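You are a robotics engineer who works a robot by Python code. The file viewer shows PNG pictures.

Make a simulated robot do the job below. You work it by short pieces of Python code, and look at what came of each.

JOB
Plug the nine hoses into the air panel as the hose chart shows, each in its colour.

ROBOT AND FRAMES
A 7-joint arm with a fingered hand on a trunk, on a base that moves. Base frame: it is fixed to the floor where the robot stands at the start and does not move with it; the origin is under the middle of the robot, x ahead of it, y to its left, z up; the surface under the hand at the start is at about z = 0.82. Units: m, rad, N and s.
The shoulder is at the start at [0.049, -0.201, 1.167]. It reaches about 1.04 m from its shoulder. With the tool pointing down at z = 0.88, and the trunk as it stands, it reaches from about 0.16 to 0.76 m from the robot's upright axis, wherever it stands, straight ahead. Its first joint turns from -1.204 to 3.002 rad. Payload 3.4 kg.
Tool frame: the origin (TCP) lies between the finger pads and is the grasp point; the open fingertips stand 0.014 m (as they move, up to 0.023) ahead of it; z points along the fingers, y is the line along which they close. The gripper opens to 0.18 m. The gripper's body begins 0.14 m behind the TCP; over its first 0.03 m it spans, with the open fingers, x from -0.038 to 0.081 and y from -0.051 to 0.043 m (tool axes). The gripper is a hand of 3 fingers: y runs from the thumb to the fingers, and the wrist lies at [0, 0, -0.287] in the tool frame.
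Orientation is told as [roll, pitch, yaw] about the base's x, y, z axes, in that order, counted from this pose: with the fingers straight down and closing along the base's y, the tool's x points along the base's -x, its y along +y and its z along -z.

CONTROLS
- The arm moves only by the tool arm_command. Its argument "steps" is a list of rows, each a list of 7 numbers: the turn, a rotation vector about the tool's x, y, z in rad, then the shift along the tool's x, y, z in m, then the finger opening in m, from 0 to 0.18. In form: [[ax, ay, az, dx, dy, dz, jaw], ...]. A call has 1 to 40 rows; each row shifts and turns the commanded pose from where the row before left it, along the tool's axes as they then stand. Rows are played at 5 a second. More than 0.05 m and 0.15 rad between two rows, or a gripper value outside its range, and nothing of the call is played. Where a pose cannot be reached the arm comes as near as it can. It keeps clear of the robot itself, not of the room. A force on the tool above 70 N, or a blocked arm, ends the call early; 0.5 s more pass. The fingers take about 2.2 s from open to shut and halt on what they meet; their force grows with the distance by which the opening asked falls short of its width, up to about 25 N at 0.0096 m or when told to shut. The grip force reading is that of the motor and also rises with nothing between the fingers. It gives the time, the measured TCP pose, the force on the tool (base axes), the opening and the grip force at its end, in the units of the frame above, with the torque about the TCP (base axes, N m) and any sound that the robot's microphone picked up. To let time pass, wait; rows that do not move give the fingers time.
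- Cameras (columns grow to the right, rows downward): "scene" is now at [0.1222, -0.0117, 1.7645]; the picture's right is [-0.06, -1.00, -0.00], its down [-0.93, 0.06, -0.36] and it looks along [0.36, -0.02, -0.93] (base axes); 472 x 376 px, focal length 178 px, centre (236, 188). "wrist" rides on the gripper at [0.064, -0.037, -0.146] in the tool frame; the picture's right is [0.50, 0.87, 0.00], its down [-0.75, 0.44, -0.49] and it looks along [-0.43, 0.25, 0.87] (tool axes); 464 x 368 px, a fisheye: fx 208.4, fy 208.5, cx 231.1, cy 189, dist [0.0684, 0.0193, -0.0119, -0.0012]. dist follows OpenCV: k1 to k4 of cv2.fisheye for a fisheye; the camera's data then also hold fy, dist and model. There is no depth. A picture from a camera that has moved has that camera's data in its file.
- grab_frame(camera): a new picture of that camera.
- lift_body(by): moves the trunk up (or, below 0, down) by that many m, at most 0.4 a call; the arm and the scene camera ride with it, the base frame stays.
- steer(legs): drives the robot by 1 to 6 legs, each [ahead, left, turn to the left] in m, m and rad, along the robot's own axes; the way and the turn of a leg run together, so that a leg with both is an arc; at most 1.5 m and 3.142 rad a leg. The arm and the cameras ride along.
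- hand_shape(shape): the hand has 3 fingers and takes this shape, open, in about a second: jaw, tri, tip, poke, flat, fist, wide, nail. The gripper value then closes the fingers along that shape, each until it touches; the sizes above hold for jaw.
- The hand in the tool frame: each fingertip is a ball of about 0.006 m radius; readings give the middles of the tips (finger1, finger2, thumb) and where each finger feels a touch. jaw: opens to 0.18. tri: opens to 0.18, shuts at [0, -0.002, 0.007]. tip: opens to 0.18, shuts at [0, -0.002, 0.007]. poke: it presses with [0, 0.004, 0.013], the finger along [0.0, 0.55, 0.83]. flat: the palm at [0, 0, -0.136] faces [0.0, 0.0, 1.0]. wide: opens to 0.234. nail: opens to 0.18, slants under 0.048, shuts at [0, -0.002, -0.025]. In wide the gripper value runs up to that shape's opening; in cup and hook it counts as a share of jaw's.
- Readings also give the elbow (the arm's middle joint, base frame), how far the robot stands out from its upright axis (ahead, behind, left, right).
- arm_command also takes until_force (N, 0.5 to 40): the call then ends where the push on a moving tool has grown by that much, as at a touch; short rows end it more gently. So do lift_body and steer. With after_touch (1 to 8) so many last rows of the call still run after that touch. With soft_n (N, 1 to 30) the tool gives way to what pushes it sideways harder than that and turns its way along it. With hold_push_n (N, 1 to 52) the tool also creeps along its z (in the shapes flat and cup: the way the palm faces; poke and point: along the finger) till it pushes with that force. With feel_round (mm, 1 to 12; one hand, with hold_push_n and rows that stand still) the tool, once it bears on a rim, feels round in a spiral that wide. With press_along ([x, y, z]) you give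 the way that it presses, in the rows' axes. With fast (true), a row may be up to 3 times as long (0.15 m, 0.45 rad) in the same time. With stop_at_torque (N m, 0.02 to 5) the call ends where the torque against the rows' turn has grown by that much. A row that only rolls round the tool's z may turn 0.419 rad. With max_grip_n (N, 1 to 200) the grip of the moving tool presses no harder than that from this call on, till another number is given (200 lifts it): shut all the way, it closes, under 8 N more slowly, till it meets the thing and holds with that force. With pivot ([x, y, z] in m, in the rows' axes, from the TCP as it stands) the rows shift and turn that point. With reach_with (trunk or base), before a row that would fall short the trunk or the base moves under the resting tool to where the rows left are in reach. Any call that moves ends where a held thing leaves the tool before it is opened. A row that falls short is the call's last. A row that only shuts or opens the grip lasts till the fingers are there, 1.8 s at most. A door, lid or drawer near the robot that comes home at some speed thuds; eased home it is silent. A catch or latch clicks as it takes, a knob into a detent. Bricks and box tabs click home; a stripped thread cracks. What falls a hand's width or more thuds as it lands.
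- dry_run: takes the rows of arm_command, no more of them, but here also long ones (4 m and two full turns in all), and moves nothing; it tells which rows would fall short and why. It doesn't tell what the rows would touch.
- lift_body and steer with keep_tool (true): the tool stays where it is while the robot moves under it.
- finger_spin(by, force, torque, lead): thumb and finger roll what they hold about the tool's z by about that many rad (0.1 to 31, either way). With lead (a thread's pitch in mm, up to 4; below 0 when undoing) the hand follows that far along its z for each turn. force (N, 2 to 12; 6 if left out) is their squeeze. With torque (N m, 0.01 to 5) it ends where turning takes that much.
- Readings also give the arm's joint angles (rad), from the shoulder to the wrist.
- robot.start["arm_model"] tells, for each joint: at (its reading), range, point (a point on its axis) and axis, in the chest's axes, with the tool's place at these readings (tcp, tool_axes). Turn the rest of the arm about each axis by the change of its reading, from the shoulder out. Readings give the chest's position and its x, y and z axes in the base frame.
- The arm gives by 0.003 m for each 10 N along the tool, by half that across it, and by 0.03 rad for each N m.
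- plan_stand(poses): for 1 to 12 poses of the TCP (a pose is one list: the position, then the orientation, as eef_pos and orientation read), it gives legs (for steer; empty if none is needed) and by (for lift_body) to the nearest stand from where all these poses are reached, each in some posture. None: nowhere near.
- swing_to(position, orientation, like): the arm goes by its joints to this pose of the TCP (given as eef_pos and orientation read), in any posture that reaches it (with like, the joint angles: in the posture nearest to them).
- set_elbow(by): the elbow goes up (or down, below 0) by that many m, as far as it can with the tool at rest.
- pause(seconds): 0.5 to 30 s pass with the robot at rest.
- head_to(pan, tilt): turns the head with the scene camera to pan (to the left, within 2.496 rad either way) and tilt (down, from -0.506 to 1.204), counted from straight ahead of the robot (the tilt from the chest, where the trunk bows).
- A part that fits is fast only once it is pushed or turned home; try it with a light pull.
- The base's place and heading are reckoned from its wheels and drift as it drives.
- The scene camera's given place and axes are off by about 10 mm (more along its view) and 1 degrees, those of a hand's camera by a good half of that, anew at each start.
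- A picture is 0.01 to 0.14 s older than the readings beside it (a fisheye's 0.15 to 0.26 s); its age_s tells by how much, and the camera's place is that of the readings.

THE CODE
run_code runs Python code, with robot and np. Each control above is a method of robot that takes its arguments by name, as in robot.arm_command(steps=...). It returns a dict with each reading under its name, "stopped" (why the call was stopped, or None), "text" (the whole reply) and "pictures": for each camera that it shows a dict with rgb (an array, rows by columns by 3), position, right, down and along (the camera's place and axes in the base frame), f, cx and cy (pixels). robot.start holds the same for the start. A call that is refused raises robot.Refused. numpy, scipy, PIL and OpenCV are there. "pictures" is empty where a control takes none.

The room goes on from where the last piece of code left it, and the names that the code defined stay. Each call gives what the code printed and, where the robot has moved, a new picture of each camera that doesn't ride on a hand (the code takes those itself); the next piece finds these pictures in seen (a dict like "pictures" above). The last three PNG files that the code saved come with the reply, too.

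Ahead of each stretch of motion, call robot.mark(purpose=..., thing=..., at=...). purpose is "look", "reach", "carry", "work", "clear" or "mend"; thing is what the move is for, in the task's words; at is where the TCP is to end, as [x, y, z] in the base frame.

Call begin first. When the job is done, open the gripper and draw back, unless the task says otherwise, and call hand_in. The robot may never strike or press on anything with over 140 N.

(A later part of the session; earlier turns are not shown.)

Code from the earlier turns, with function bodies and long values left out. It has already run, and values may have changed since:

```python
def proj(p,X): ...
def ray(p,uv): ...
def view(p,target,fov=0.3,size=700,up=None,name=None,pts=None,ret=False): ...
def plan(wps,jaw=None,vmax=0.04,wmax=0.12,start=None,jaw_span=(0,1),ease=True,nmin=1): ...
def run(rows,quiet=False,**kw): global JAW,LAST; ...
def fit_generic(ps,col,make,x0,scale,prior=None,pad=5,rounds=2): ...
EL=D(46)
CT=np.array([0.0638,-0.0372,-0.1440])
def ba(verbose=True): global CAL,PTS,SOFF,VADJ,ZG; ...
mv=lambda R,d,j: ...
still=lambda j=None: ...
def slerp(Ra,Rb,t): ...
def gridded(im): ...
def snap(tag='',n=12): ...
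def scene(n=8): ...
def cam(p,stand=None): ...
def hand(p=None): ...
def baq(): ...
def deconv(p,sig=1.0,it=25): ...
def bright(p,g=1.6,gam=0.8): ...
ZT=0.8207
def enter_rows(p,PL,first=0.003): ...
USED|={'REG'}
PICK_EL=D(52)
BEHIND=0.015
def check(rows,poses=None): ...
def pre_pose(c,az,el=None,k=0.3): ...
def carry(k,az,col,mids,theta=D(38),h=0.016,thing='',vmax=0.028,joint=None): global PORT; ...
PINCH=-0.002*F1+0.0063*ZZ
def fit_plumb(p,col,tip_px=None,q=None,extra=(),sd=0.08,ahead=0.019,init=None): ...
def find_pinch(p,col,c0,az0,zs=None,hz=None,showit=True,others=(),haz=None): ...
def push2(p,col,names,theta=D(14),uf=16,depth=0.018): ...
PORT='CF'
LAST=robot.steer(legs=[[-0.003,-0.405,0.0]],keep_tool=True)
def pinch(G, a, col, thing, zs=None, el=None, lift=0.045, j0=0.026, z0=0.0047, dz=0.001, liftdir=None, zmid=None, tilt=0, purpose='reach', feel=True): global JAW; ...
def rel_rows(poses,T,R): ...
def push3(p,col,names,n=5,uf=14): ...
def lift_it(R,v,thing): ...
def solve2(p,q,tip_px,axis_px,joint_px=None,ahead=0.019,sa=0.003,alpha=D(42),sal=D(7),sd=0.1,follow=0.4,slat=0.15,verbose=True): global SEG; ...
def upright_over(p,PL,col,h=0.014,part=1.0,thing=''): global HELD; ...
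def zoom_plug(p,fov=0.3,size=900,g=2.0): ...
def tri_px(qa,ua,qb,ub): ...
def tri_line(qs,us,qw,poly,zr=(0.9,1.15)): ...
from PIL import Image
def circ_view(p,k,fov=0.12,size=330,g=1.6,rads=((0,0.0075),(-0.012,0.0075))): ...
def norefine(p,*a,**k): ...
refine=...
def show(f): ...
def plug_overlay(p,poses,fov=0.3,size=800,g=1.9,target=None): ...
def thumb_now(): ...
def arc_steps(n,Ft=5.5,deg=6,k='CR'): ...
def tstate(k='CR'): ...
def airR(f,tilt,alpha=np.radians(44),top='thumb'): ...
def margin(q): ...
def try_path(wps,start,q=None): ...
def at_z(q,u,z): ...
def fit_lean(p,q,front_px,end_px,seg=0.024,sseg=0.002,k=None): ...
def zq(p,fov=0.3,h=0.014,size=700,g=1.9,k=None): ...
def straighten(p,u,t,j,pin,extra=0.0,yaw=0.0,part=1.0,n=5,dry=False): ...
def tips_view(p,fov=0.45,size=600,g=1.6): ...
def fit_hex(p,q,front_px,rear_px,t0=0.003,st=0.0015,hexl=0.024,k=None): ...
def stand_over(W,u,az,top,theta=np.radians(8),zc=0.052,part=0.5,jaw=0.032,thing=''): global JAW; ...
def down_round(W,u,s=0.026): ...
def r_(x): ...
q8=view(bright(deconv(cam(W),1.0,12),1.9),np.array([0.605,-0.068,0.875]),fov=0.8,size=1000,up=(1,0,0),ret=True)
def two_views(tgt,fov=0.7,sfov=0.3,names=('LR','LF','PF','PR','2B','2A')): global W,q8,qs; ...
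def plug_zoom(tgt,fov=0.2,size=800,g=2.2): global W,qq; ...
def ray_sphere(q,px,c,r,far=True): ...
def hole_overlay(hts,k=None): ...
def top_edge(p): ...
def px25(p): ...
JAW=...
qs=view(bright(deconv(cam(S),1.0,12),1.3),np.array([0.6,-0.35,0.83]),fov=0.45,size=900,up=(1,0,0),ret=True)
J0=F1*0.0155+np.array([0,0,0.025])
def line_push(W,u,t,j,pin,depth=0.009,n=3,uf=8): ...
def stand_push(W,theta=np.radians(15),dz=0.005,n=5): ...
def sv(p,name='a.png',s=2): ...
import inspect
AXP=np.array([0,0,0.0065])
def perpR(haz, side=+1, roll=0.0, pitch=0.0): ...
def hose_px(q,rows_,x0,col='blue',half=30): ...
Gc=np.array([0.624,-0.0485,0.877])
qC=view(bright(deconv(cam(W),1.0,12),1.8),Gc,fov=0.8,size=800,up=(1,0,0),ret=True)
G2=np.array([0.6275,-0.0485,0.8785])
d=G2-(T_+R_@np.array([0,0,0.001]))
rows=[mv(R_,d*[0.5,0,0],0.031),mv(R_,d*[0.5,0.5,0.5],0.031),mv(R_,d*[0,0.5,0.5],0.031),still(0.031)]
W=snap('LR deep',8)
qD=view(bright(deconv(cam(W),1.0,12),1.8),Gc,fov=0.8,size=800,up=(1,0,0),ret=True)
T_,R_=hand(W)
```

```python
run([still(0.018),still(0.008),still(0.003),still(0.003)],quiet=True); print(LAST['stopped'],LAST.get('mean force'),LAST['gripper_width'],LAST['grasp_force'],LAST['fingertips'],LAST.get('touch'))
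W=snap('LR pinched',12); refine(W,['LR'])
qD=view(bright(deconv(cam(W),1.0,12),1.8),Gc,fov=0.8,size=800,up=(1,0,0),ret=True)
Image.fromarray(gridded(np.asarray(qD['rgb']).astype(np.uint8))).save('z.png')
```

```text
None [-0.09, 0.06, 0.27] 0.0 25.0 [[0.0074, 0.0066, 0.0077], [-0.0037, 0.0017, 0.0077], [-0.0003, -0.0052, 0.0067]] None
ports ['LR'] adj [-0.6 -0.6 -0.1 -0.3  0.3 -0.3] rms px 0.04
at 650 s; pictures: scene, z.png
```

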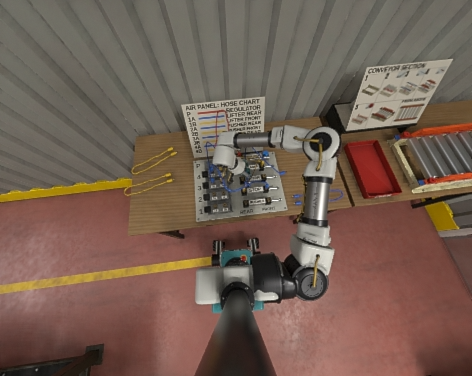

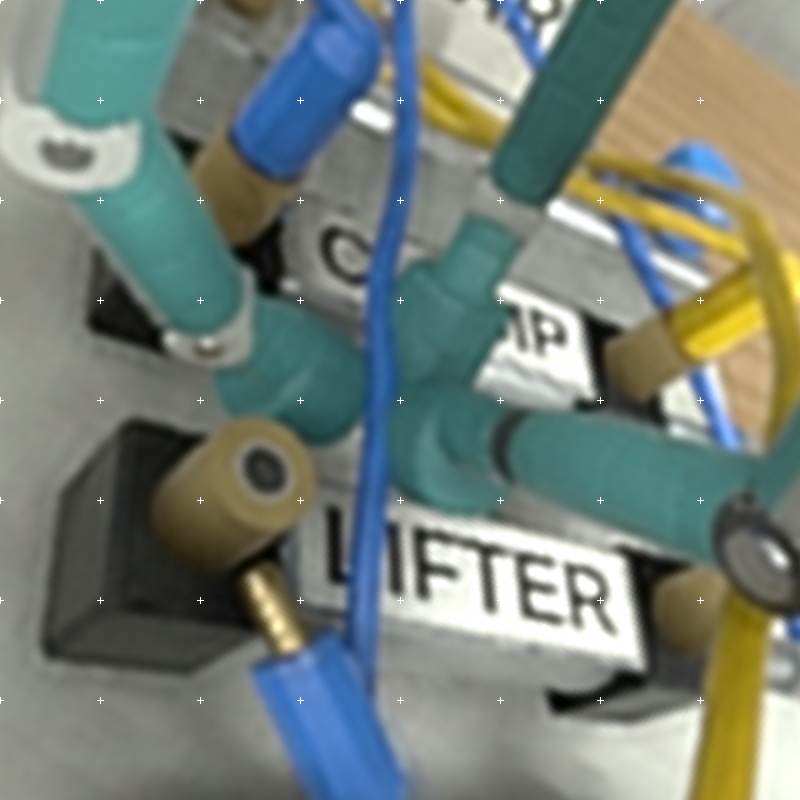

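```python
T_,R_=hand(W)
Jn=np.array([0.5715,-0.057,0.864])
JT=R_.T@(Jn-T_); print('joint in tool',(JT*1000).round(1))
R1=perpR(np.radians(5-36),+1,np.radians(18),np.radians(8))
T1=PTS['LR']+[0,0,0.04+0.016]-R1@JT
print(T_.round(4),T1.round(4))
rows,poses=plan([(T_+[0.003,-0.002,0.035],slerp(R_,R1,0.1)),(T_*0.4+T1*0.6+[0,0,0.026],slerp(R_,R1,0.6)),(T1,R1)],start=(T_,R_),vmax=0.012,wmax=0.09)
print(len(rows),check(rows,poses))
robot.mark(purpose='carry',thing='blue hose to LIFTER REAR',at=[float(v) for v in T1])
run(rows+[still(),still()],quiet=True); print(LAST['stopped'],LAST.get('mean force'),LAST['gripper_width'],LAST['grasp_force'],LAST['fingertips'],LAST.get('touch'))
two_views(PTS['LR']+[0.015,-0.01,0.03],fov=0.8,sfov=0.35,names=('LR','2B','2A','PR'))
```

```text
joint in tool [ 31.4 -49.1   8.6]
[ 0.6274 -0.048   0.8801] [ 0.6476 -0.0464  0.9549]
12 every row is in reach | model: end [ 2.    0.35 -1.94  1.43 -1.37  1.69 -2.16] err 0.0000
12 True
None [-0.12, -0.2, -0.56] 0.0 24.8 [[0.0038, 0.0049, 0.0073], [-0.0036, 0.0028, 0.0077], [0.0002, -0.0031, 0.0062]] None
ports ['PR'] adj [-0.4 -0.1  0.4 -0.3  0.7 -0.1] rms px 0.05
at 653 s; pictures: scene, z.png, b.png
```

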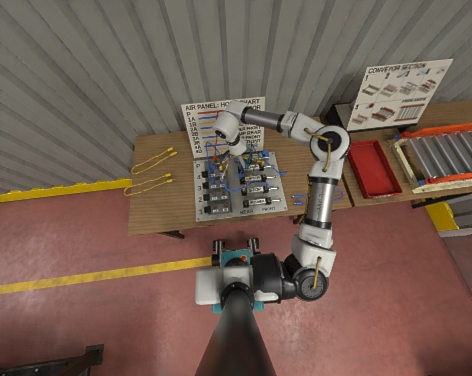

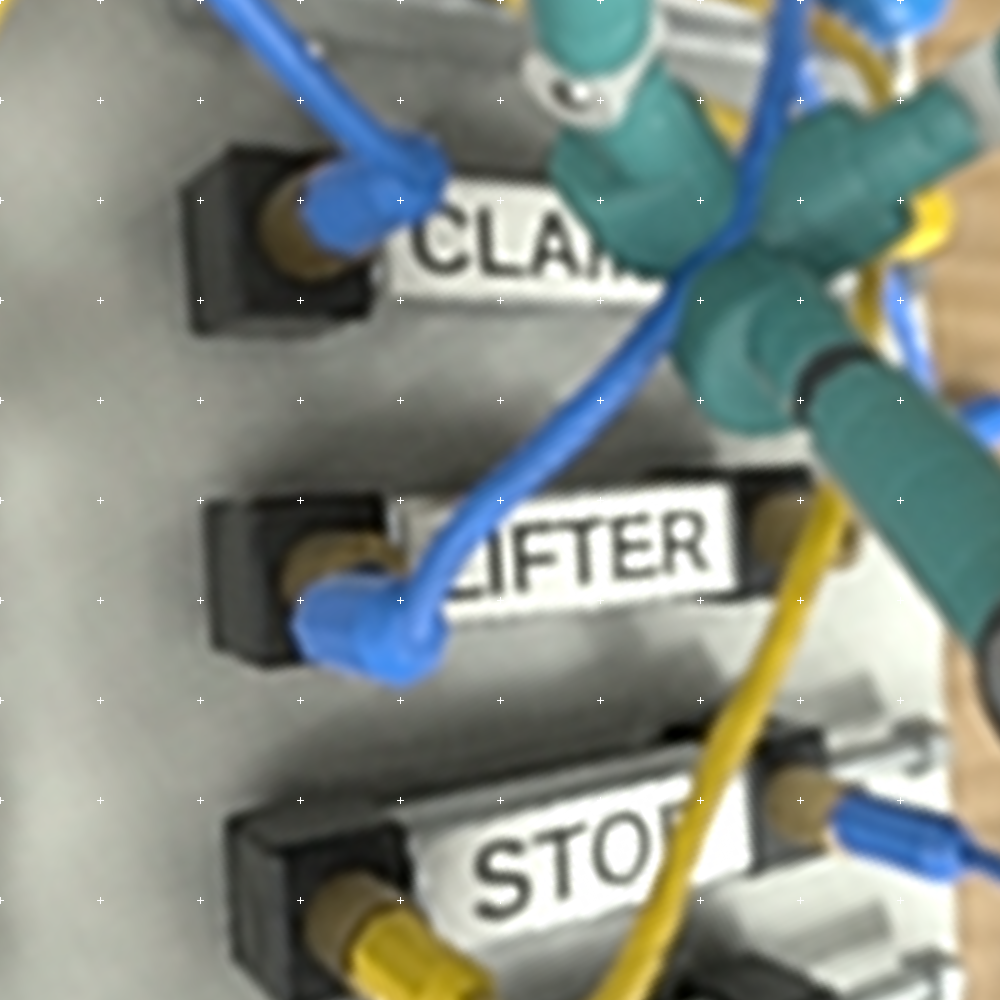

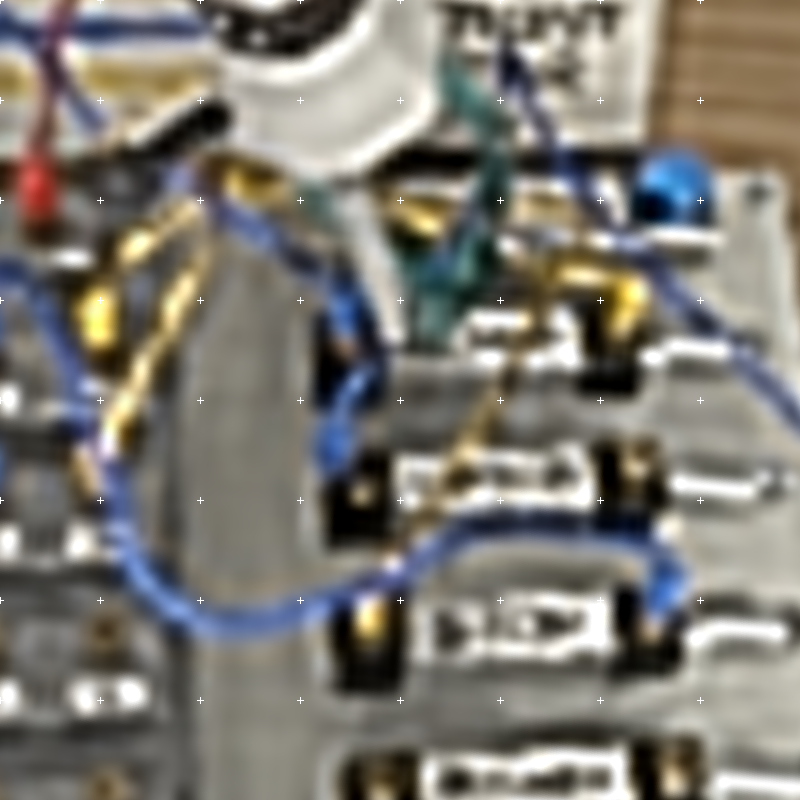

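```python
show(fit_plumb); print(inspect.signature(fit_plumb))
X,e=tri_px(q8,np.array([368,632.]),qs,np.array([335,447.])); print(((X-PTS['LR'])*1000).round(1),e)
print(proj(qs,PTS['LR']),proj(qs,PTS['SR']),proj(q8,PTS['LR']),q8['position'])
qz=view(bright(deconv(cam(W),1.0,12),1.8),X,fov=0.28,size=800,up=(1,0,0),ret=True)
Image.fromarray(gridded(np.asarray(qz['rgb']).astype(np.uint8))).save('z.png')
```

```text
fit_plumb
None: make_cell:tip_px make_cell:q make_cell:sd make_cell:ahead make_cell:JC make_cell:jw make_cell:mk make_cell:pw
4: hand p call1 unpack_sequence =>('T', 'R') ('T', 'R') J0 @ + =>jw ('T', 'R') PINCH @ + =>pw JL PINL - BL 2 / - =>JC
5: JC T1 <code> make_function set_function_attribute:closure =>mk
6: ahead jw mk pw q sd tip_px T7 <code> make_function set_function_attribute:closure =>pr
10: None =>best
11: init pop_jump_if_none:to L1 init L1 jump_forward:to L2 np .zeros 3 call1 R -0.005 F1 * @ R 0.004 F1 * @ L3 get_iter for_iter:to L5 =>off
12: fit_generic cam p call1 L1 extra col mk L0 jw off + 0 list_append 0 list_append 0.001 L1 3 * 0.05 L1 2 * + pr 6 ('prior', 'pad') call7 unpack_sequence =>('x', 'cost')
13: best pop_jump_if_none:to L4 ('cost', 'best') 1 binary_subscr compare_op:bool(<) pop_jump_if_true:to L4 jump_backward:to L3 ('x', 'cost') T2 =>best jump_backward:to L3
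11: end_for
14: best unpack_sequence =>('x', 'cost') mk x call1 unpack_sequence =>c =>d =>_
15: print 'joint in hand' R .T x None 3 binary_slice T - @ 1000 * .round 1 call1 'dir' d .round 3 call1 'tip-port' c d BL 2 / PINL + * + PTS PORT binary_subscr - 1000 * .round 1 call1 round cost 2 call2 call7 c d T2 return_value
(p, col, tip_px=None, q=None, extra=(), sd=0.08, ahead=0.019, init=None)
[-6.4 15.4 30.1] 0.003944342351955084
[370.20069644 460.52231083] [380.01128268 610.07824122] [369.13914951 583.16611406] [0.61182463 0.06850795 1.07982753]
at 653 s; pictures: z.png
```

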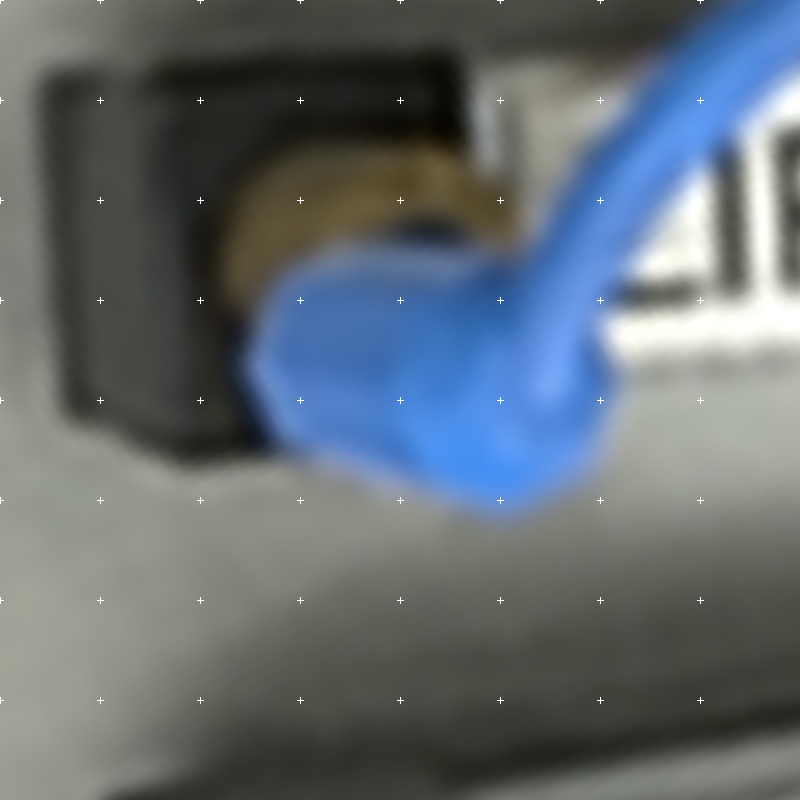

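```python
X,e=tri_px(q8,np.array([368,632.]),qs,np.array([344,432.])); print(((X-PTS['LR'])*1000).round(1),e)
def along_ray(q,px,dist):
    d=ray(q,np.array(px,float)); return np.array(q['position'])+d/np.linalg.norm(d)*dist
for dist in (0.185,0.19,0.195,0.2): 
    Xf=along_ray(qz,(348,352),dist); print(dist,((Xf-PTS['LR'])*1000).round(1),proj(qz,Xf+[0,0,0.024]).round(),proj(qz,Xf+[0,0,0.029]).round(),proj(qz,Xf-[0,0,0.014]).round())
print('port',proj(qz,PTS['LR']).round())
T_,R_=hand(W)
J0s=J0.copy(); J0=R_.T@(X+[0,0,0.0115]-T_); print(J0, np.linalg.norm(J0-PINCH))
PLf=fit_plumb(W,'blue',ahead=float(np.linalg.norm(J0-PINCH))); J0=J0s
show(fit_generic)
```

```text
[-4.1 14.8 35.6] 0.0026611617665174077
0.185 [-3.4 17.9 27.3] [507. 388.] [546. 397.] [271. 335.]
0.19 [-3.9 16.  22.7] [503. 387.] [540. 395.] [273. 335.]
0.195 [-4.4 14.1 18.1] [498. 386.] [534. 394.] [275. 336.]
0.2 [-4.8 12.2 13.5] [494. 385.] [529. 393.] [277. 336.]
port [428. 268.]
[ 0.04811016 -0.05362561  0.01255695] 0.07381019679780501
Traceback (most recent call last):
  File "code345", line 9, in <module>
    PLf=fit_plumb(W,'blue',ahead=float(np.linalg.norm(J0-PINCH))); J0=J0s
  File "code94", line 12, in fit_plumb
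    x,cost=fit_generic([cam(p),*extra],col,mk,[*(jw+off),0,0],[1e-3]*3+[0.05]*2,prior=pr,pad=6)
           ~~~~~~~~~~~^^^^^^^^^^^^^^^^^^^^^^^^^^^^^^^^^^^^^^^^^^^^^^^^^^^^^^^^^^^^^^^^^^^^^^^^^
  File "code15", line 43, in fit_generic
    A,teal=colmap(p,col); teal=cv2.dilate(teal.astype(np.uint8),np.ones((5,5),np.uint8))>0
           ~~~~~~^^^^^^^
  File "code15", line 17, in colmap
    return np.clip((s-lo)/(hi-lo),0,1),teal
                    ^
UnboundLocalError: cannot access local variable 's' where it is not associated with a value
at 653 s; pictures: none, as the robot has not moved
```

```python
J0=J0s
T_,R_=hand(W)
d=np.array([0.004,-0.0153,-0.001])
run([mv(R_,d*w,JAW) for w in (0.12,0.26,0.3,0.22,0.1)]+[still()]*3,quiet=True); print(LAST['stopped'],LAST['gripper_width'],LAST['grasp_force'],LAST['fingertips'])
def lookp(fov=0.28,h=0.02,names=('LR','2B','2A','PR','1A','1B','LF','PF'),sfov=0.2):
    global W,qz,qs
    W=snap('look',20); refine(W,[n for n in names if n not in USED and n!=PORT])
    P=PTS[PORT]
    qz=view(bright(deconv(cam(W),1.0,12),1.8),P+[0,0,h],fov=fov,size=800,up=(1,0,0),ret=True)
    Image.fromarray(gridded(np.asarray(qz['rgb']).astype(np.uint8))).save('z.png')
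    print('hole px',proj(qz,P).round(),'per mm',[(proj(qz,P+np.eye(3)[i]*0.001)-proj(qz,P)).round(1).tolist() for i in range(3)],'dist',round(float(np.linalg.norm(np.array(qz['position'])-P)),4))
    if sfov:
        S=scene(16); qs=view(bright(deconv(cam(S),1.0,12),1.3),P+[0,0,h],fov=sfov,size=600,up=(1,0,0),ret=True)
        Image.fromarray(gridded(np.asarray(qs['rgb']).astype(np.uint8))).save('b.png'); print('scene hole px',proj(qs,P).round())
lookp()
```

```text
None 0.0 24.8 [[0.0038, 0.0049, 0.0073], [-0.0036, 0.0028, 0.0077], [0.0002, -0.0031, 0.0062]]
ports ['PR', 'LF', 'PF'] adj [ 0.2  0.6  0.4  0.5 -0.2  0.3] rms px 0.14
hole px [296. 376.] per mm [[-0.0, -13.4], [-12.6, 0.4], [4.7, 1.1]] dist 0.2112
scene hole px [295. 325.]
at 654 s; pictures: scene, z.png, b.png
```

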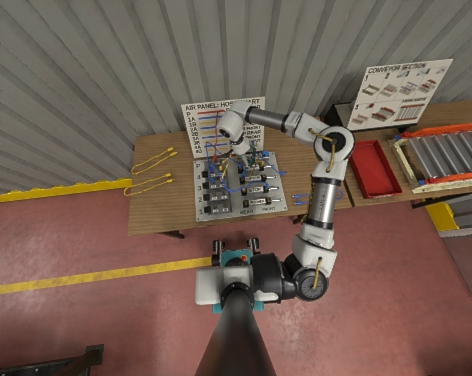

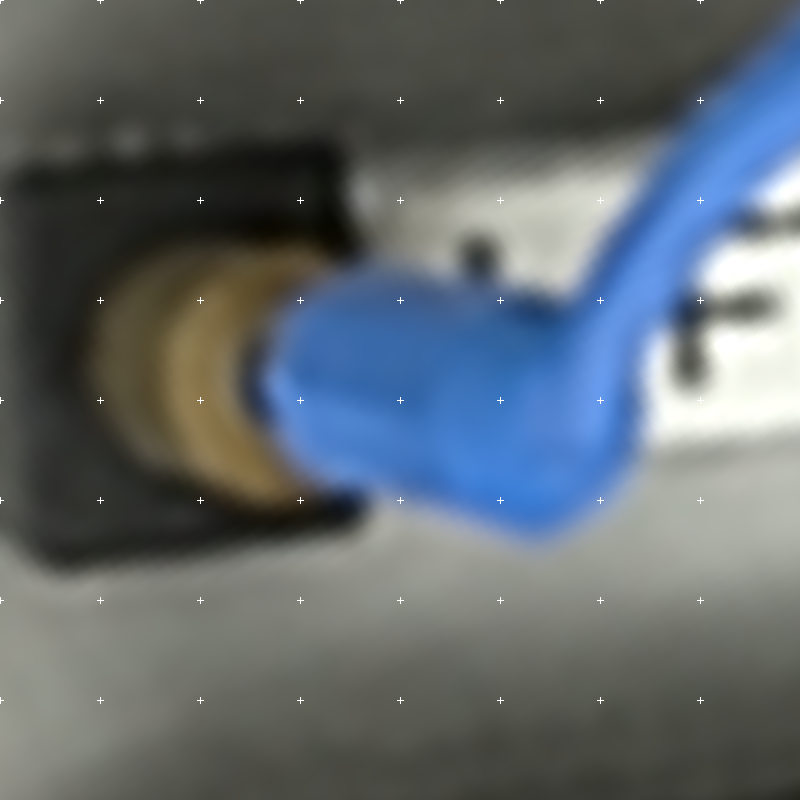

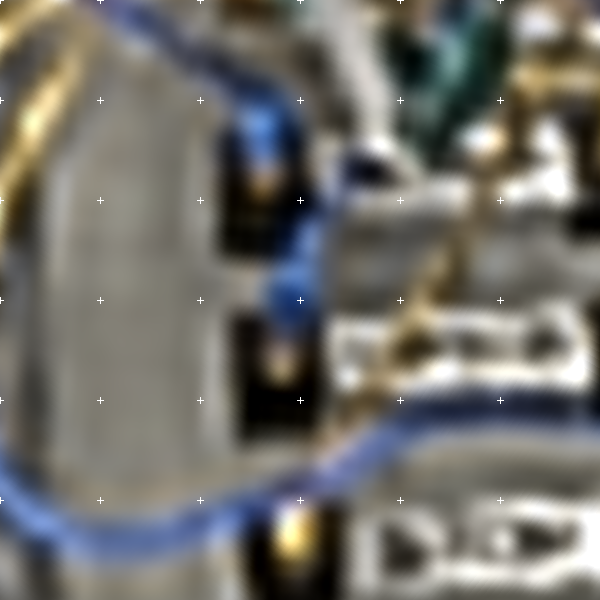

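```python
T_,R_=hand(W)
robot.mark(purpose='work',thing='blue plug into LIFTER REAR',at=[float(v) for v in T_+[0,0,-0.025]])
run([mv(R_,[-0.0015,-0.0009,-0.001],JAW),mv(R_,[0,0,-0.003],JAW),mv(R_,[0,0,-0.004],JAW),mv(R_,[0,0,-0.003],JAW)]+[still()]*2,quiet=True); print(LAST['stopped'],LAST['gripper_width'],LAST['grasp_force'],LAST['fingertips'])
lookp()
```

```text
None 0.0 24.9 [[0.0038, 0.0049, 0.0073], [-0.0036, 0.0028, 0.0077], [0.0002, -0.0031, 0.0062]]
ports ['PR', 'LF', 'PF'] adj [-0.7  0.9  0.9  0.7  2.9  0.4] rms px 0.21
hole px [286. 376.] per mm [[-0.1, -14.1], [-13.2, 0.5], [5.2, 1.1]] dist 0.2005
scene hole px [295. 325.]
at 656 s; pictures: scene, z.png, b.png
```

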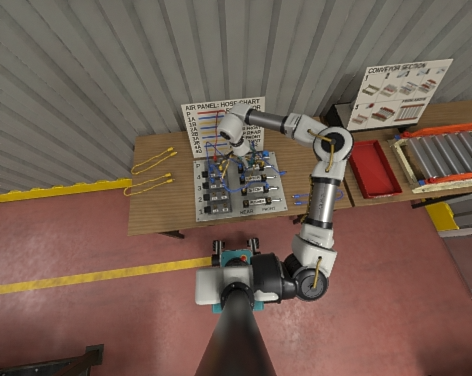

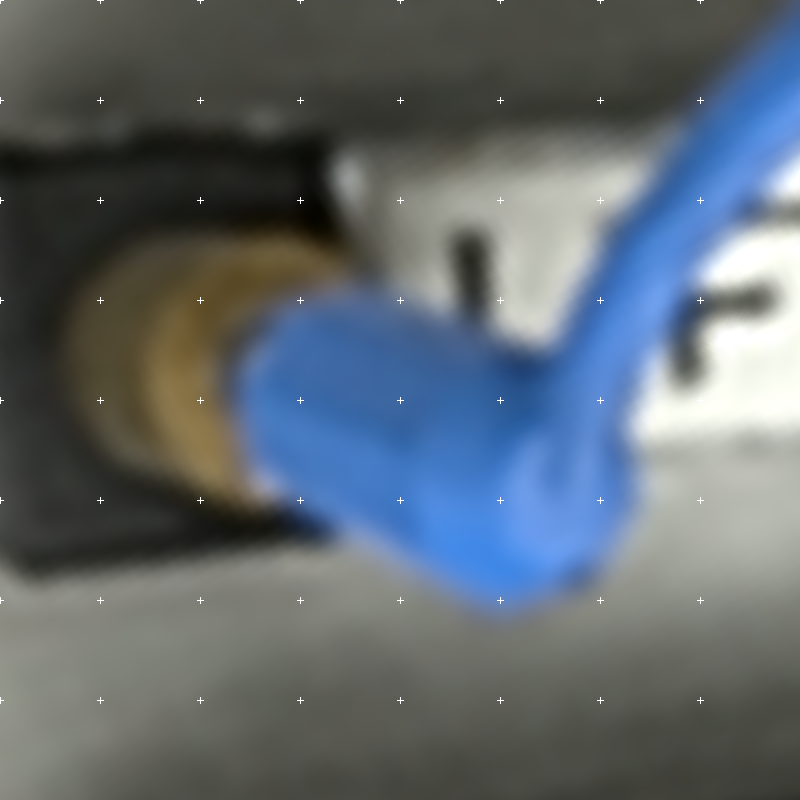

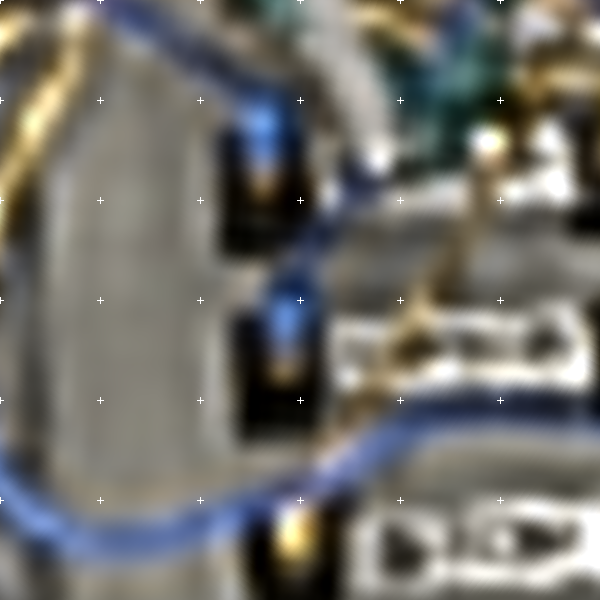

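```python
T_,R_=hand(W)
run([mv(R_,[0.0025,0,-0.002],JAW),mv(R_,[0.001,0,-0.004],JAW),mv(R_,[0,0,-0.004],JAW),mv(R_,[0,0,-0.003],JAW)]+[still()]*2,quiet=True); print(LAST['stopped'],LAST['gripper_width'],LAST['grasp_force'],LAST['fingertips'],LAST.get('mean force'))
lookp()
T_,R_=hand(W); print(((T_-PTS['LR'])*1000).round(1))
```

```text
None 0.0 25.1 [[0.0038, 0.0049, 0.0073], [-0.0036, 0.0028, 0.0077], [0.0002, -0.0031, 0.0062]] [0.15, 0.21, -0.15]
ports ['PR', 'PF'] adj [-0.1  0.1  1.3 -0.4  0.7  0.3] rms px 0.15
hole px [273. 369.] per mm [[-0.1, -15.0], [-14.0, 0.7], [5.8, 1.4]] dist 0.1887
scene hole px [295. 325.]
[ 56.1 -43.   48.8]
at 657 s; pictures: scene, z.png, b.png
```

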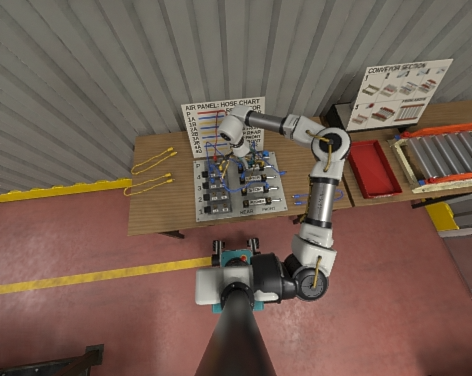

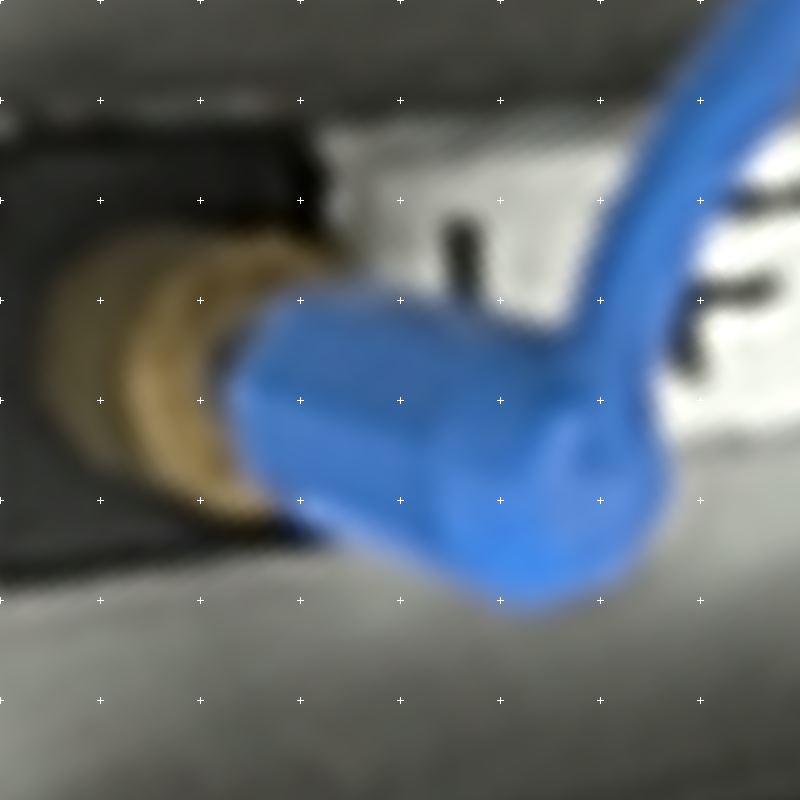

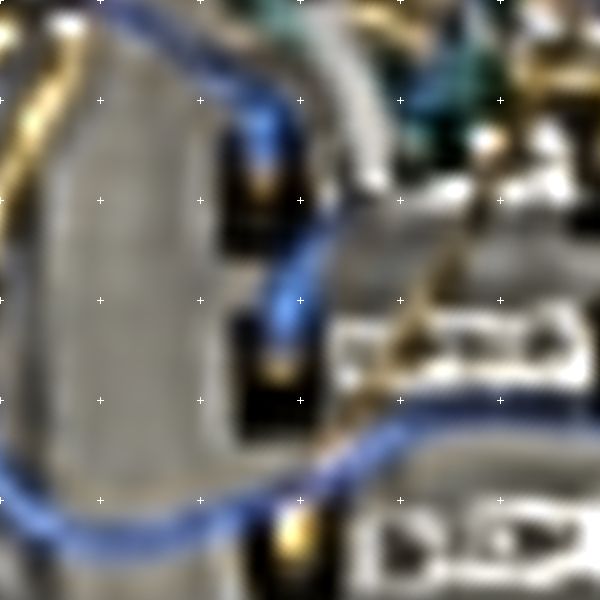

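```python
T_,R_=hand(W)
def Rp(haz,roll=0,pitch=8): return perpR(np.radians(haz),+1,np.radians(roll),np.radians(pitch))
wps=[(T_+[0,0,0.03],R_),(np.array([0.657,-0.08,1.02]),Rp(-33,14)),(np.array([0.66,-0.18,1.05]),Rp(-45,8)),(np.array([0.66,-0.36,1.04]),Rp(-72,0)),(np.array([0.645,-0.47,0.97]),Rp(-85,0))]
rows,poses=plan(wps,start=(T_,R_),vmax=0.026,wmax=0.1)
print(len(rows),check(rows,poses))
S=scene(6); Image.fromarray(view(bright(cam(S),1.1),np.array([0.62,-0.4,0.83]),fov=0.8,size=800,up=(1,0,0),pts=[(w[0],0.006) for w in wps]+[(np.array([0.62,y,ZT]),0.003) for y in (-0.3,-0.4,-0.5,-0.6,-0.7)]+[(np.array([x,-0.5,ZT]),0.003) for x in (0.4,0.5,0.7,0.8,0.9)])).save('b.png')
```

```text
22 every row is in reach | model: end [ 1.98  1.22 -1.78  1.36 -1.62  1.69 -2.07] err 0.0000
22 True
at 657 s; pictures: scene, b.png
```

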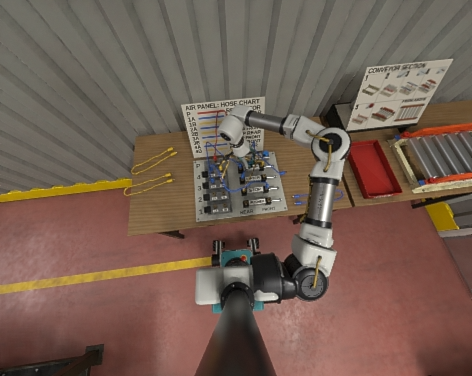

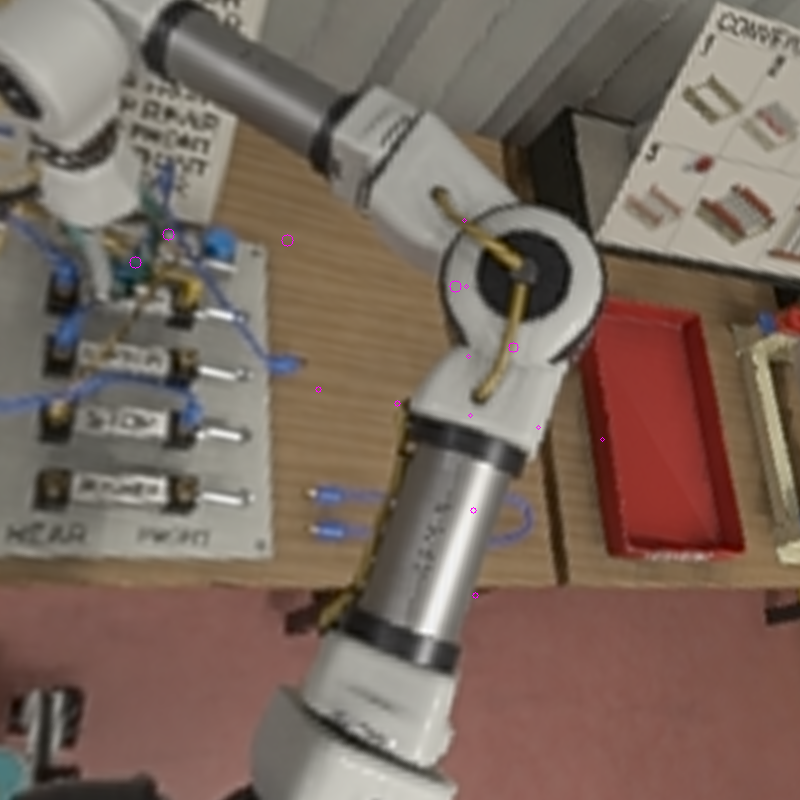

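```python
wps=[(T_+[0,0,0.03],R_),(np.array([0.657,-0.08,1.02]),Rp(-33,14)),(np.array([0.66,-0.18,1.05]),Rp(-45,8)),(np.array([0.66,-0.34,1.04]),Rp(-72,0)),(np.array([0.645,-0.44,0.96]),Rp(-85,0))]
rows,poses=plan(wps,start=(T_,R_),vmax=0.026,wmax=0.1)
robot.mark(purpose='mend',thing='blue hose: lay it on the free bench',at=[0.645,-0.44,0.96])
run(rows+[still()]*2,quiet=True); print(LAST['stopped'],LAST['gripper_width'],LAST['grasp_force'],LAST['fingertips'],LAST.get('heard'))
W=snap('over bench',8); sv(bright(cam(W),1.1),'a.png')
S=scene(8); Image.fromarray(view(bright(cam(S),1.1),np.array([0.65,-0.25,0.87]),fov=0.8,size=900,up=(1,0,0))).save('b.png')
```

```text
None 0.0 24.8 [[0.0038, 0.0049, 0.0073], [-0.003, 0.0037, 0.0084], [-0.0004, -0.0021, 0.0046]] None
at 663 s; pictures: scene, a.png, b.png
```

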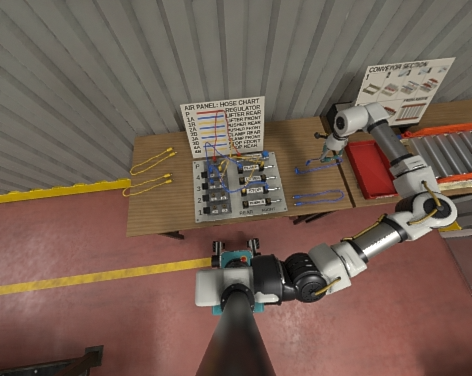

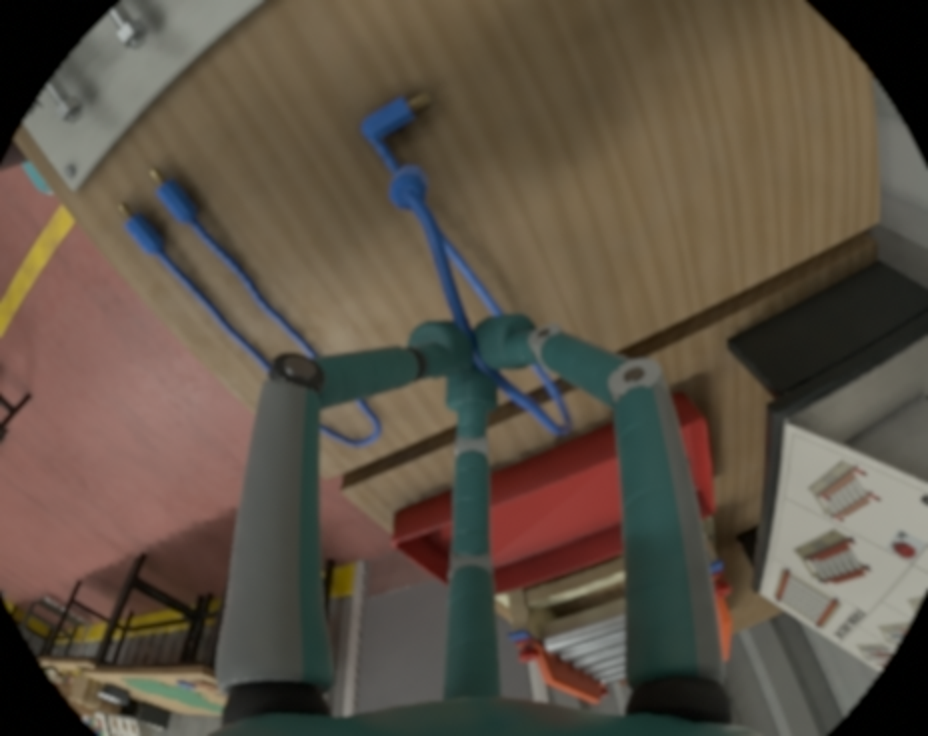

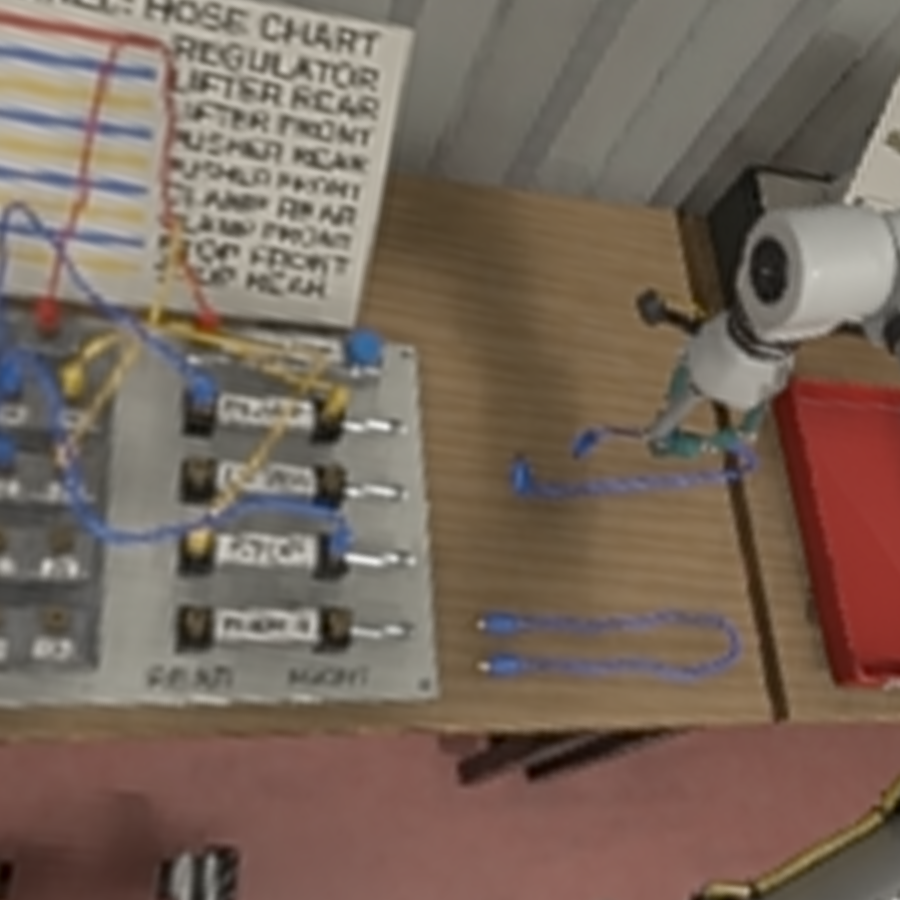

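```python
T_,R_=hand(W)
R2=Rp(-88,0,4)
wps=[(np.array([0.69,-0.385,0.925]),slerp(R_,R2,0.7)),(np.array([0.70,-0.365,0.893]),R2),(np.array([0.70,-0.375,0.872]),R2),(np.array([0.70,-0.395,0.852]),R2),(np.array([0.70,-0.405,0.839]),R2)]
rows,poses=plan(wps,start=(T_,R_),vmax=0.014,wmax=0.1)
print(len(rows),check(rows,poses))
robot.mark(purpose='mend',thing='blue hose: lay it on the free bench',at=[0.70,-0.405,0.839])
run(rows+[still()]*2,quiet=True); print(LAST['stopped'],LAST['gripper_width'],LAST['grasp_force'],LAST['fingertips'],LAST.get('mean force'))
W=snap('laid',8); sv(bright(cam(W),1.1),'a.png')
```

```text
16 every row is in reach | model: end [ 1.68  1.06 -1.69  1.24 -1.6   1.48 -1.95] err 0.0000
16 True
None 0.0 24.8 [[0.0043, 0.0055, 0.0068], [-0.003, 0.0037, 0.0084], [-0.0004, -0.0021, 0.0046]] [-0.07, -0.05, -0.4]
at 666 s; pictures: scene, a.png
```

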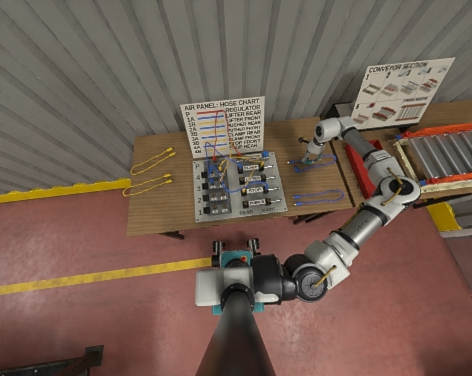

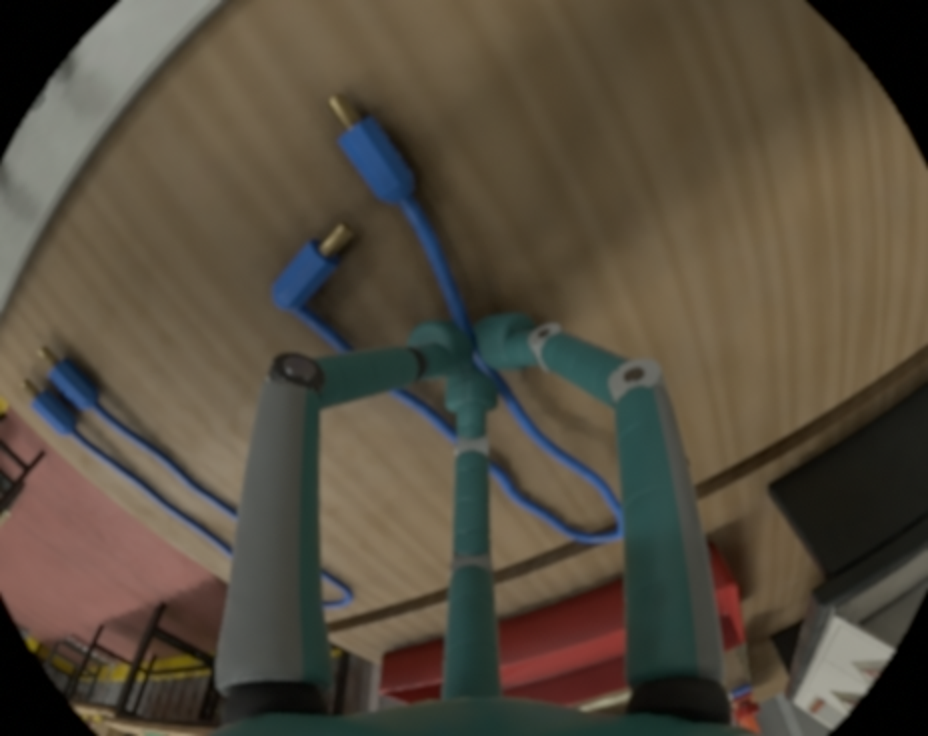

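```python
show(pinch); print('----'); show(carry); print('----'); show(enter_rows); print('---'); show(solve2); print('---'); show(zoom_plug); show(push2)
print(BEHIND,PICK_EL,CT,J0,EL)
```

```text
const:False
20: max fz 2 - -1.5 call2 0.0003 * =>corr
21: np .linspace j0 0.007 5 call3 =>js np .linspace 0 dz unary_negative 5 call3 np .array js get_iter j swap L0 swap get_iter for_iter:to L24 =>j lowz Rg j call2 list_append jump_backward:to L23 end_for swap =>j call1 - =>zz zz 1 None copy copy copy binary_slice corr += swap swap swap =>None
22: run range 4 call1 get_iter i swap L0 swap get_iter for_iter:to L26 =>i mv Rg 0 0 zz i 1 + binary_subscr zz i binary_subscr - L3 js i 1 + binary_subscr call3 list_append jump_backward:to L25 end_for swap =>i still 0.003 call1 L1 2 * + True ('quiet',) call2 print LAST 'stopped' binary_subscr 'w' LAST 'gripper_width' binary_subscr 'grip' LAST 'grasp_force' binary_subscr 'F' LAST 'contact_force' binary_subscr LAST 'fingertips' binary_subscr LAST 'clock' binary_subscr call9
23: LAST 'stopped' binary_subscr pop_jump_if_true:to L27 LAST 'gripper_width' binary_subscr 0.004 compare_op:bool(<) pop_jump_if_true:to L27 LAST 'grasp_force' binary_subscr 9 compare_op:bool(<) pop_jump_if_false:to L28 return_const:False
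24: np .array liftdir pop_jump_if_none:to L29 liftdir jump_forward:to L30 L0 (0, 0, 1.0) call1 lift * =>v
25: robot .mark 'carry' thing P v + get_iter x swap L0 swap get_iter for_iter:to L32 =>x float x call1 list_append jump_backward:to L31 end_for swap =>x ('purpose', 'thing', 'at') call3
26: run (0.15, 0.33, 0.34, 0.18) get_iter w swap L0 swap get_iter for_iter:to L34 =>w mv Rg v w * JAW call3 list_append jump_backward:to L33 end_for swap =>w still call0 still call0 L2 + True ('quiet',) call2 print LAST 'stopped' binary_subscr 'w' LAST 'gripper_width' binary_subscr 'grip' LAST 'grasp_force' binary_subscr LAST 'fingertips' binary_subscr LAST 'joint angles' binary_subscr call7
27: snap 'lifted' call1 =>W
28: Image .fromarray tview W 0.9 500 1.3 ('fov', 'size', 'g') call4 'rgb' binary_subscr call1 .save 'a.png' call1 return_const:True
None: swap
5: swap =>i reraise
None: swap
12: swap =>v reraise
None: swap
21: swap =>j reraise
None: swap
22: swap =>i reraise
None: swap
25: swap =>x reraise
None: swap
26: swap =>w reraise
----
carry
5: k =>PORT hand call0 unpack_sequence =>('T', 'R') hang_pose ('k', 'az') ('theta', 'h') joint pop_jump_if_not_none:to L1 J0 jump_forward:to L2 joint call5 unpack_sequence =>('pe', 'Re')
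6: mids get_iter m swap L0 swap get_iter for_iter:to L4 =>m np .array m None 3 binary_slice float call2 slerp ('R', 'Re') m 3 binary_subscr call3 T2 list_append jump_backward:to L3 end_for swap =>m pe L0 (0, 0, 0.012) + slerp ('R', 'Re') 0.98 call3 T2 ('pe', 'Re') T2 L2 + =>wps
7: plan ('wps', 'T') R T2 vmax 0.11 ('start', 'vmax', 'wmax') call4 unpack_sequence =>rows =>poses
8: check rows poses call2 pop_jump_if_true:to L5 return_const:None
9: robot .mark 'carry' ('thing', 'pe') get_iter v swap L0 swap get_iter for_iter:to L7 =>v float v call1 list_append jump_backward:to L6 end_for swap =>v ('purpose', 'thing', 'at') call3
10: run rows still call0 L1 3 * + True ('quiet',) call2 print LAST 'stopped' binary_subscr 'w' LAST 'gripper_width' binary_subscr 'grip' LAST 'grasp_force' binary_subscr 'F' LAST .get 'mean force' call1 call7
11: over col call1 return_value
None: swap
6: swap =>m reraise
None: swap
9: swap =>v reraise
----
enter_rows
4: hand p call1 unpack_sequence =>('T', 'R') PL 0 binary_subscr PL 1 binary_subscr BL 2 / PINL + * + =>tip PTS PORT binary_subscr =>Pp
5: tip cam p call1 'position' binary_subscr - =>('los', 'los') np .linalg .norm los call1 /= =>los
6: ('T', 'Pp') los 0.005 * - tip - + =>('a', 'T') ('Pp', 'los') 0.001 * + tip - + =>b
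7: plan ('a', 'R') T2 L1 ('T', 'R') T2 0.006 False ('start', 'vmax', 'ease') call4 unpack_sequence =>('r1', '_')
8: plan ('b', 'R') T2 b 0 0 first L3 - R T2 L2 ('a', 'R') T2 0.002 False ('start', 'vmax', 'ease') call4 unpack_sequence =>('r2', '_')
9: r1 still call0 L1 + r2 + return_value
---
solve2
None: make_cell:q make_cell:tip_px make_cell:axis_px make_cell:joint_px make_cell:ahead make_cell:sa make_cell:alpha make_cell:sal make_cell:sd make_cell:follow make_cell:slat make_cell:R make_cell:T make_cell:V make_cell:un
3: hand p call1 unpack_sequence =>T =>R JL PINL - BL 2 / - =>JC np .cross L0 (0, 0, 1.0) F1 call2 =>V
4: R T V T3 <code> make_function set_function_attribute:closure =>un
6: ahead alpha axis_px follow joint_px q sa sal sd slat tip_px un T12 <code> make_function set_function_attribute:closure =>r
10: least_squares r ahead alpha 0 0 0 L5 L0 (0.001, 0.05, 0.05, 0.05, 0.05) ('x_scale',) call3 =>('o', 'o') .x =>x un x call1 unpack_sequence =>j =>d =>s j d JC * + =>c s =>SEG
11: np .linalg .inv o .jac .T o .jac @ call1 =>C un T1 <code> make_function set_function_attribute:closure =>f np .array range 5 call1 get_iter i swap L0 swap get_iter for_iter:to L2 =>i f x np .eye 5 call1 i binary_subscr 1e-05 * + call1 f x call1 - 1e-05 / list_append jump_backward:to L1 end_for swap =>i call1 .T =>Jt
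12: print 'seg %.1f mm alpha %.0f lat %.2f' x 0 binary_subscr 1000 * np .degrees x 1 binary_subscr call1 x 2 binary_subscr T3 % 'seg dir' s .round 2 call1 'dir' d .round 3 call1 'tip-port' j d JL * + PTS PORT binary_subscr - 1000 * .round 1 call1 'sd' np .sqrt np .diag Jt C @ Jt .T @ call1 call1 1000 * .round 1 call1 'cost' round 2 o .cost * 1 call2 call11 c d T2 return_value
None: swap
11: swap =>i reraise
---
zoom_plug
11: hand p call1 unpack_sequence =>('T', 'R') snap 'zoom' 24 call2 =>Wz
12: p .get 'adj' call1 pop_jump_if_none:to L1 p 'adj' binary_subscr Wz 'adj' =>None
13: HELD pop_jump_if_none:to L2 ('T', 'R') tip_of HELD call1 @ + jump_forward:to L3 ('T', 'R') J0 @ + L0 (0, 0, -0.04) + =>tip HELD pop_jump_if_none:to L4 R HELD 1 binary_subscr @ jump_forward:to L5 np .array L0 (0, 0, -1.0) call1 =>d
14: view bright deconv cam Wz call1 1.0 12 call3 g call2 ('tip', 'd') 0.012 * - ('fov', 'size') True ('ret',) call5 =>qz Image .fromarray gridded qz 'rgb' binary_subscr call1 call1 .save 'z.png' call1
15: print 'hole' proj qz PTS PORT binary_subscr call2 .round call0 'expected ball' proj ('qz', 'tip') d 0.002 * - call2 .round call0 'joint' proj ('qz', 'tip') d JL * - call2 .round call0 call6 qz return_value
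push2
2: hand p call1 unpack_sequence =>('T', 'R') ('T', 'R') PINCH @ + =>('pw', 'R') None None build_slice 2 T2 binary_subscr =>z np .arctan2 z 1 binary_subscr z 0 binary_subscr call2 =>az np .arccos z 2 binary_subscr unary_negative call1 =>th np .cross z L0 (0, 0, -1.0) call2 =>('ax', 'ax') np .linalg .norm ax call1 /= =>ax
3: L0 =>rows 4 =>('n', 'T') R =>Rp =>Tp
4: range 1 n 1 + call2 get_iter for_iter:to L2 =>i
5: Rot .from_rotvec ('ax', 'th') theta - * i * n / call1 .as_matrix call0 R @ =>Rn pw 0 0 -0.001 i * L3 + Rn PINCH @ - =>Tn
6: rows .append L0 Rot .from_matrix Rp .T Rn @ call1 .as_rotvec call0 Rp .T Tn Tp - @ JAW list_append call1 Tn Rn =>Rp =>Tp jump_backward:to L1
4: end_for
7: rows get_iter r v swap L0 swap get_iter for_iter:to L6 =>r r get_iter v swap L0 swap get_iter for_iter:to L5 =>v float v call1 list_append jump_backward:to L4 end_for swap =>v list_append jump_backward:to L3 end_for swap =>v =>r mv Rp L0 (0, 0, -0.002) JAW call3 L1 int depth 0.002 / call1 * + =>rows
8: check rows call1 pop_jump_if_true:to L7 p return_value
9: run rows still call0 still call0 L2 + True uf ('quiet', 'until_force') call3 print LAST 'stopped' binary_subscr LAST .get 'mean force' call1 LAST 'contact_force' binary_subscr LAST 'gripper_width' binary_subscr LAST 'grasp_force' binary_subscr 'HEARD' LAST .get 'heard' call1 call7
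10: LAST .get 'heard' call1 'snap' compare_op:bool(==) pop_jump_if_false:to L8 USED .add PORT call1
11: prog PORT ' push' + ('names', 'col') ('names', 'col') call3 =>W hand W call1 unpack_sequence =>('T', 'R') print 'pinch-port' ('T', 'R') PINCH @ + PTS PORT binary_subscr - 1000 * .round 1 call1 LAST 'fingertips' binary_subscr call3 W return_value
None: swap
7: swap =>v reraise
None: swap
7: swap =>v =>r reraise
0.015 0.9075712110370514 [ 0.0638 -0.0372 -0.144 ] [-2.84730381e-18 -1.55000000e-02  2.50000000e-02] 0.8028514559173916
at 666 s; pictures: none, as the robot has not moved
```

```python
c=cam(W)
c0=at_z(c,np.array([377/2,158/2]),ZT+0.007); t0_=at_z(c,np.array([336/2,100/2]),ZT+0.007)
az0=np.arctan2(*(t0_-c0)[[1,0]]); print(c0.round(4),np.degrees(az0).round())
TOP='thumb'
pre,Rg=pre_pose(c0,az0,k=0.25); print(pre.round(4))
T_,R_=hand(W)
run([mv(R_,[0,0,0],0.018),mv(R_,[0,0,0.002],0.034),mv(R_,[0,0,0.008],0.04)],quiet=True)
T_,R_=hand()
rows,poses=plan([(T_+[0,0.005,0.02],slerp(R_,Rg,0.25)),(pre+[0,0,0.008],slerp(R_,Rg,0.85)),(pre,Rg)],start=(T_,R_),vmax=0.02,wmax=0.13,jaw=0.036)
print(len(rows),check(rows,poses))
robot.mark(purpose='reach',thing='blue hose close behind its plug',at=[float(v) for v in pre])
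run(rows+[still(0.036)]*2,quiet=True); print(LAST['stopped'],LAST['joint angles'])
W=snap('pre',12)
G,a=find_pinch(W,'b',c0,az0)
```

```text
[ 0.7094 -0.3198  0.8277] 94.0
[ 0.727  -0.3456  0.8738]
9 every row is in reach | model: end [ 1.49  0.95 -1.59  0.72 -0.89  1.61 -1.92] err 0.0000
9 True
None [1.676, 0.983, -1.936, 0.817, -0.686, 1.527, -1.936]
plug [ 0.6947 -0.3305  0.8277] az 42 hose az 36 pinch [ 0.6709 -0.3503  0.8262] cost 4.0
at 671 s; pictures: scene, a.png
```

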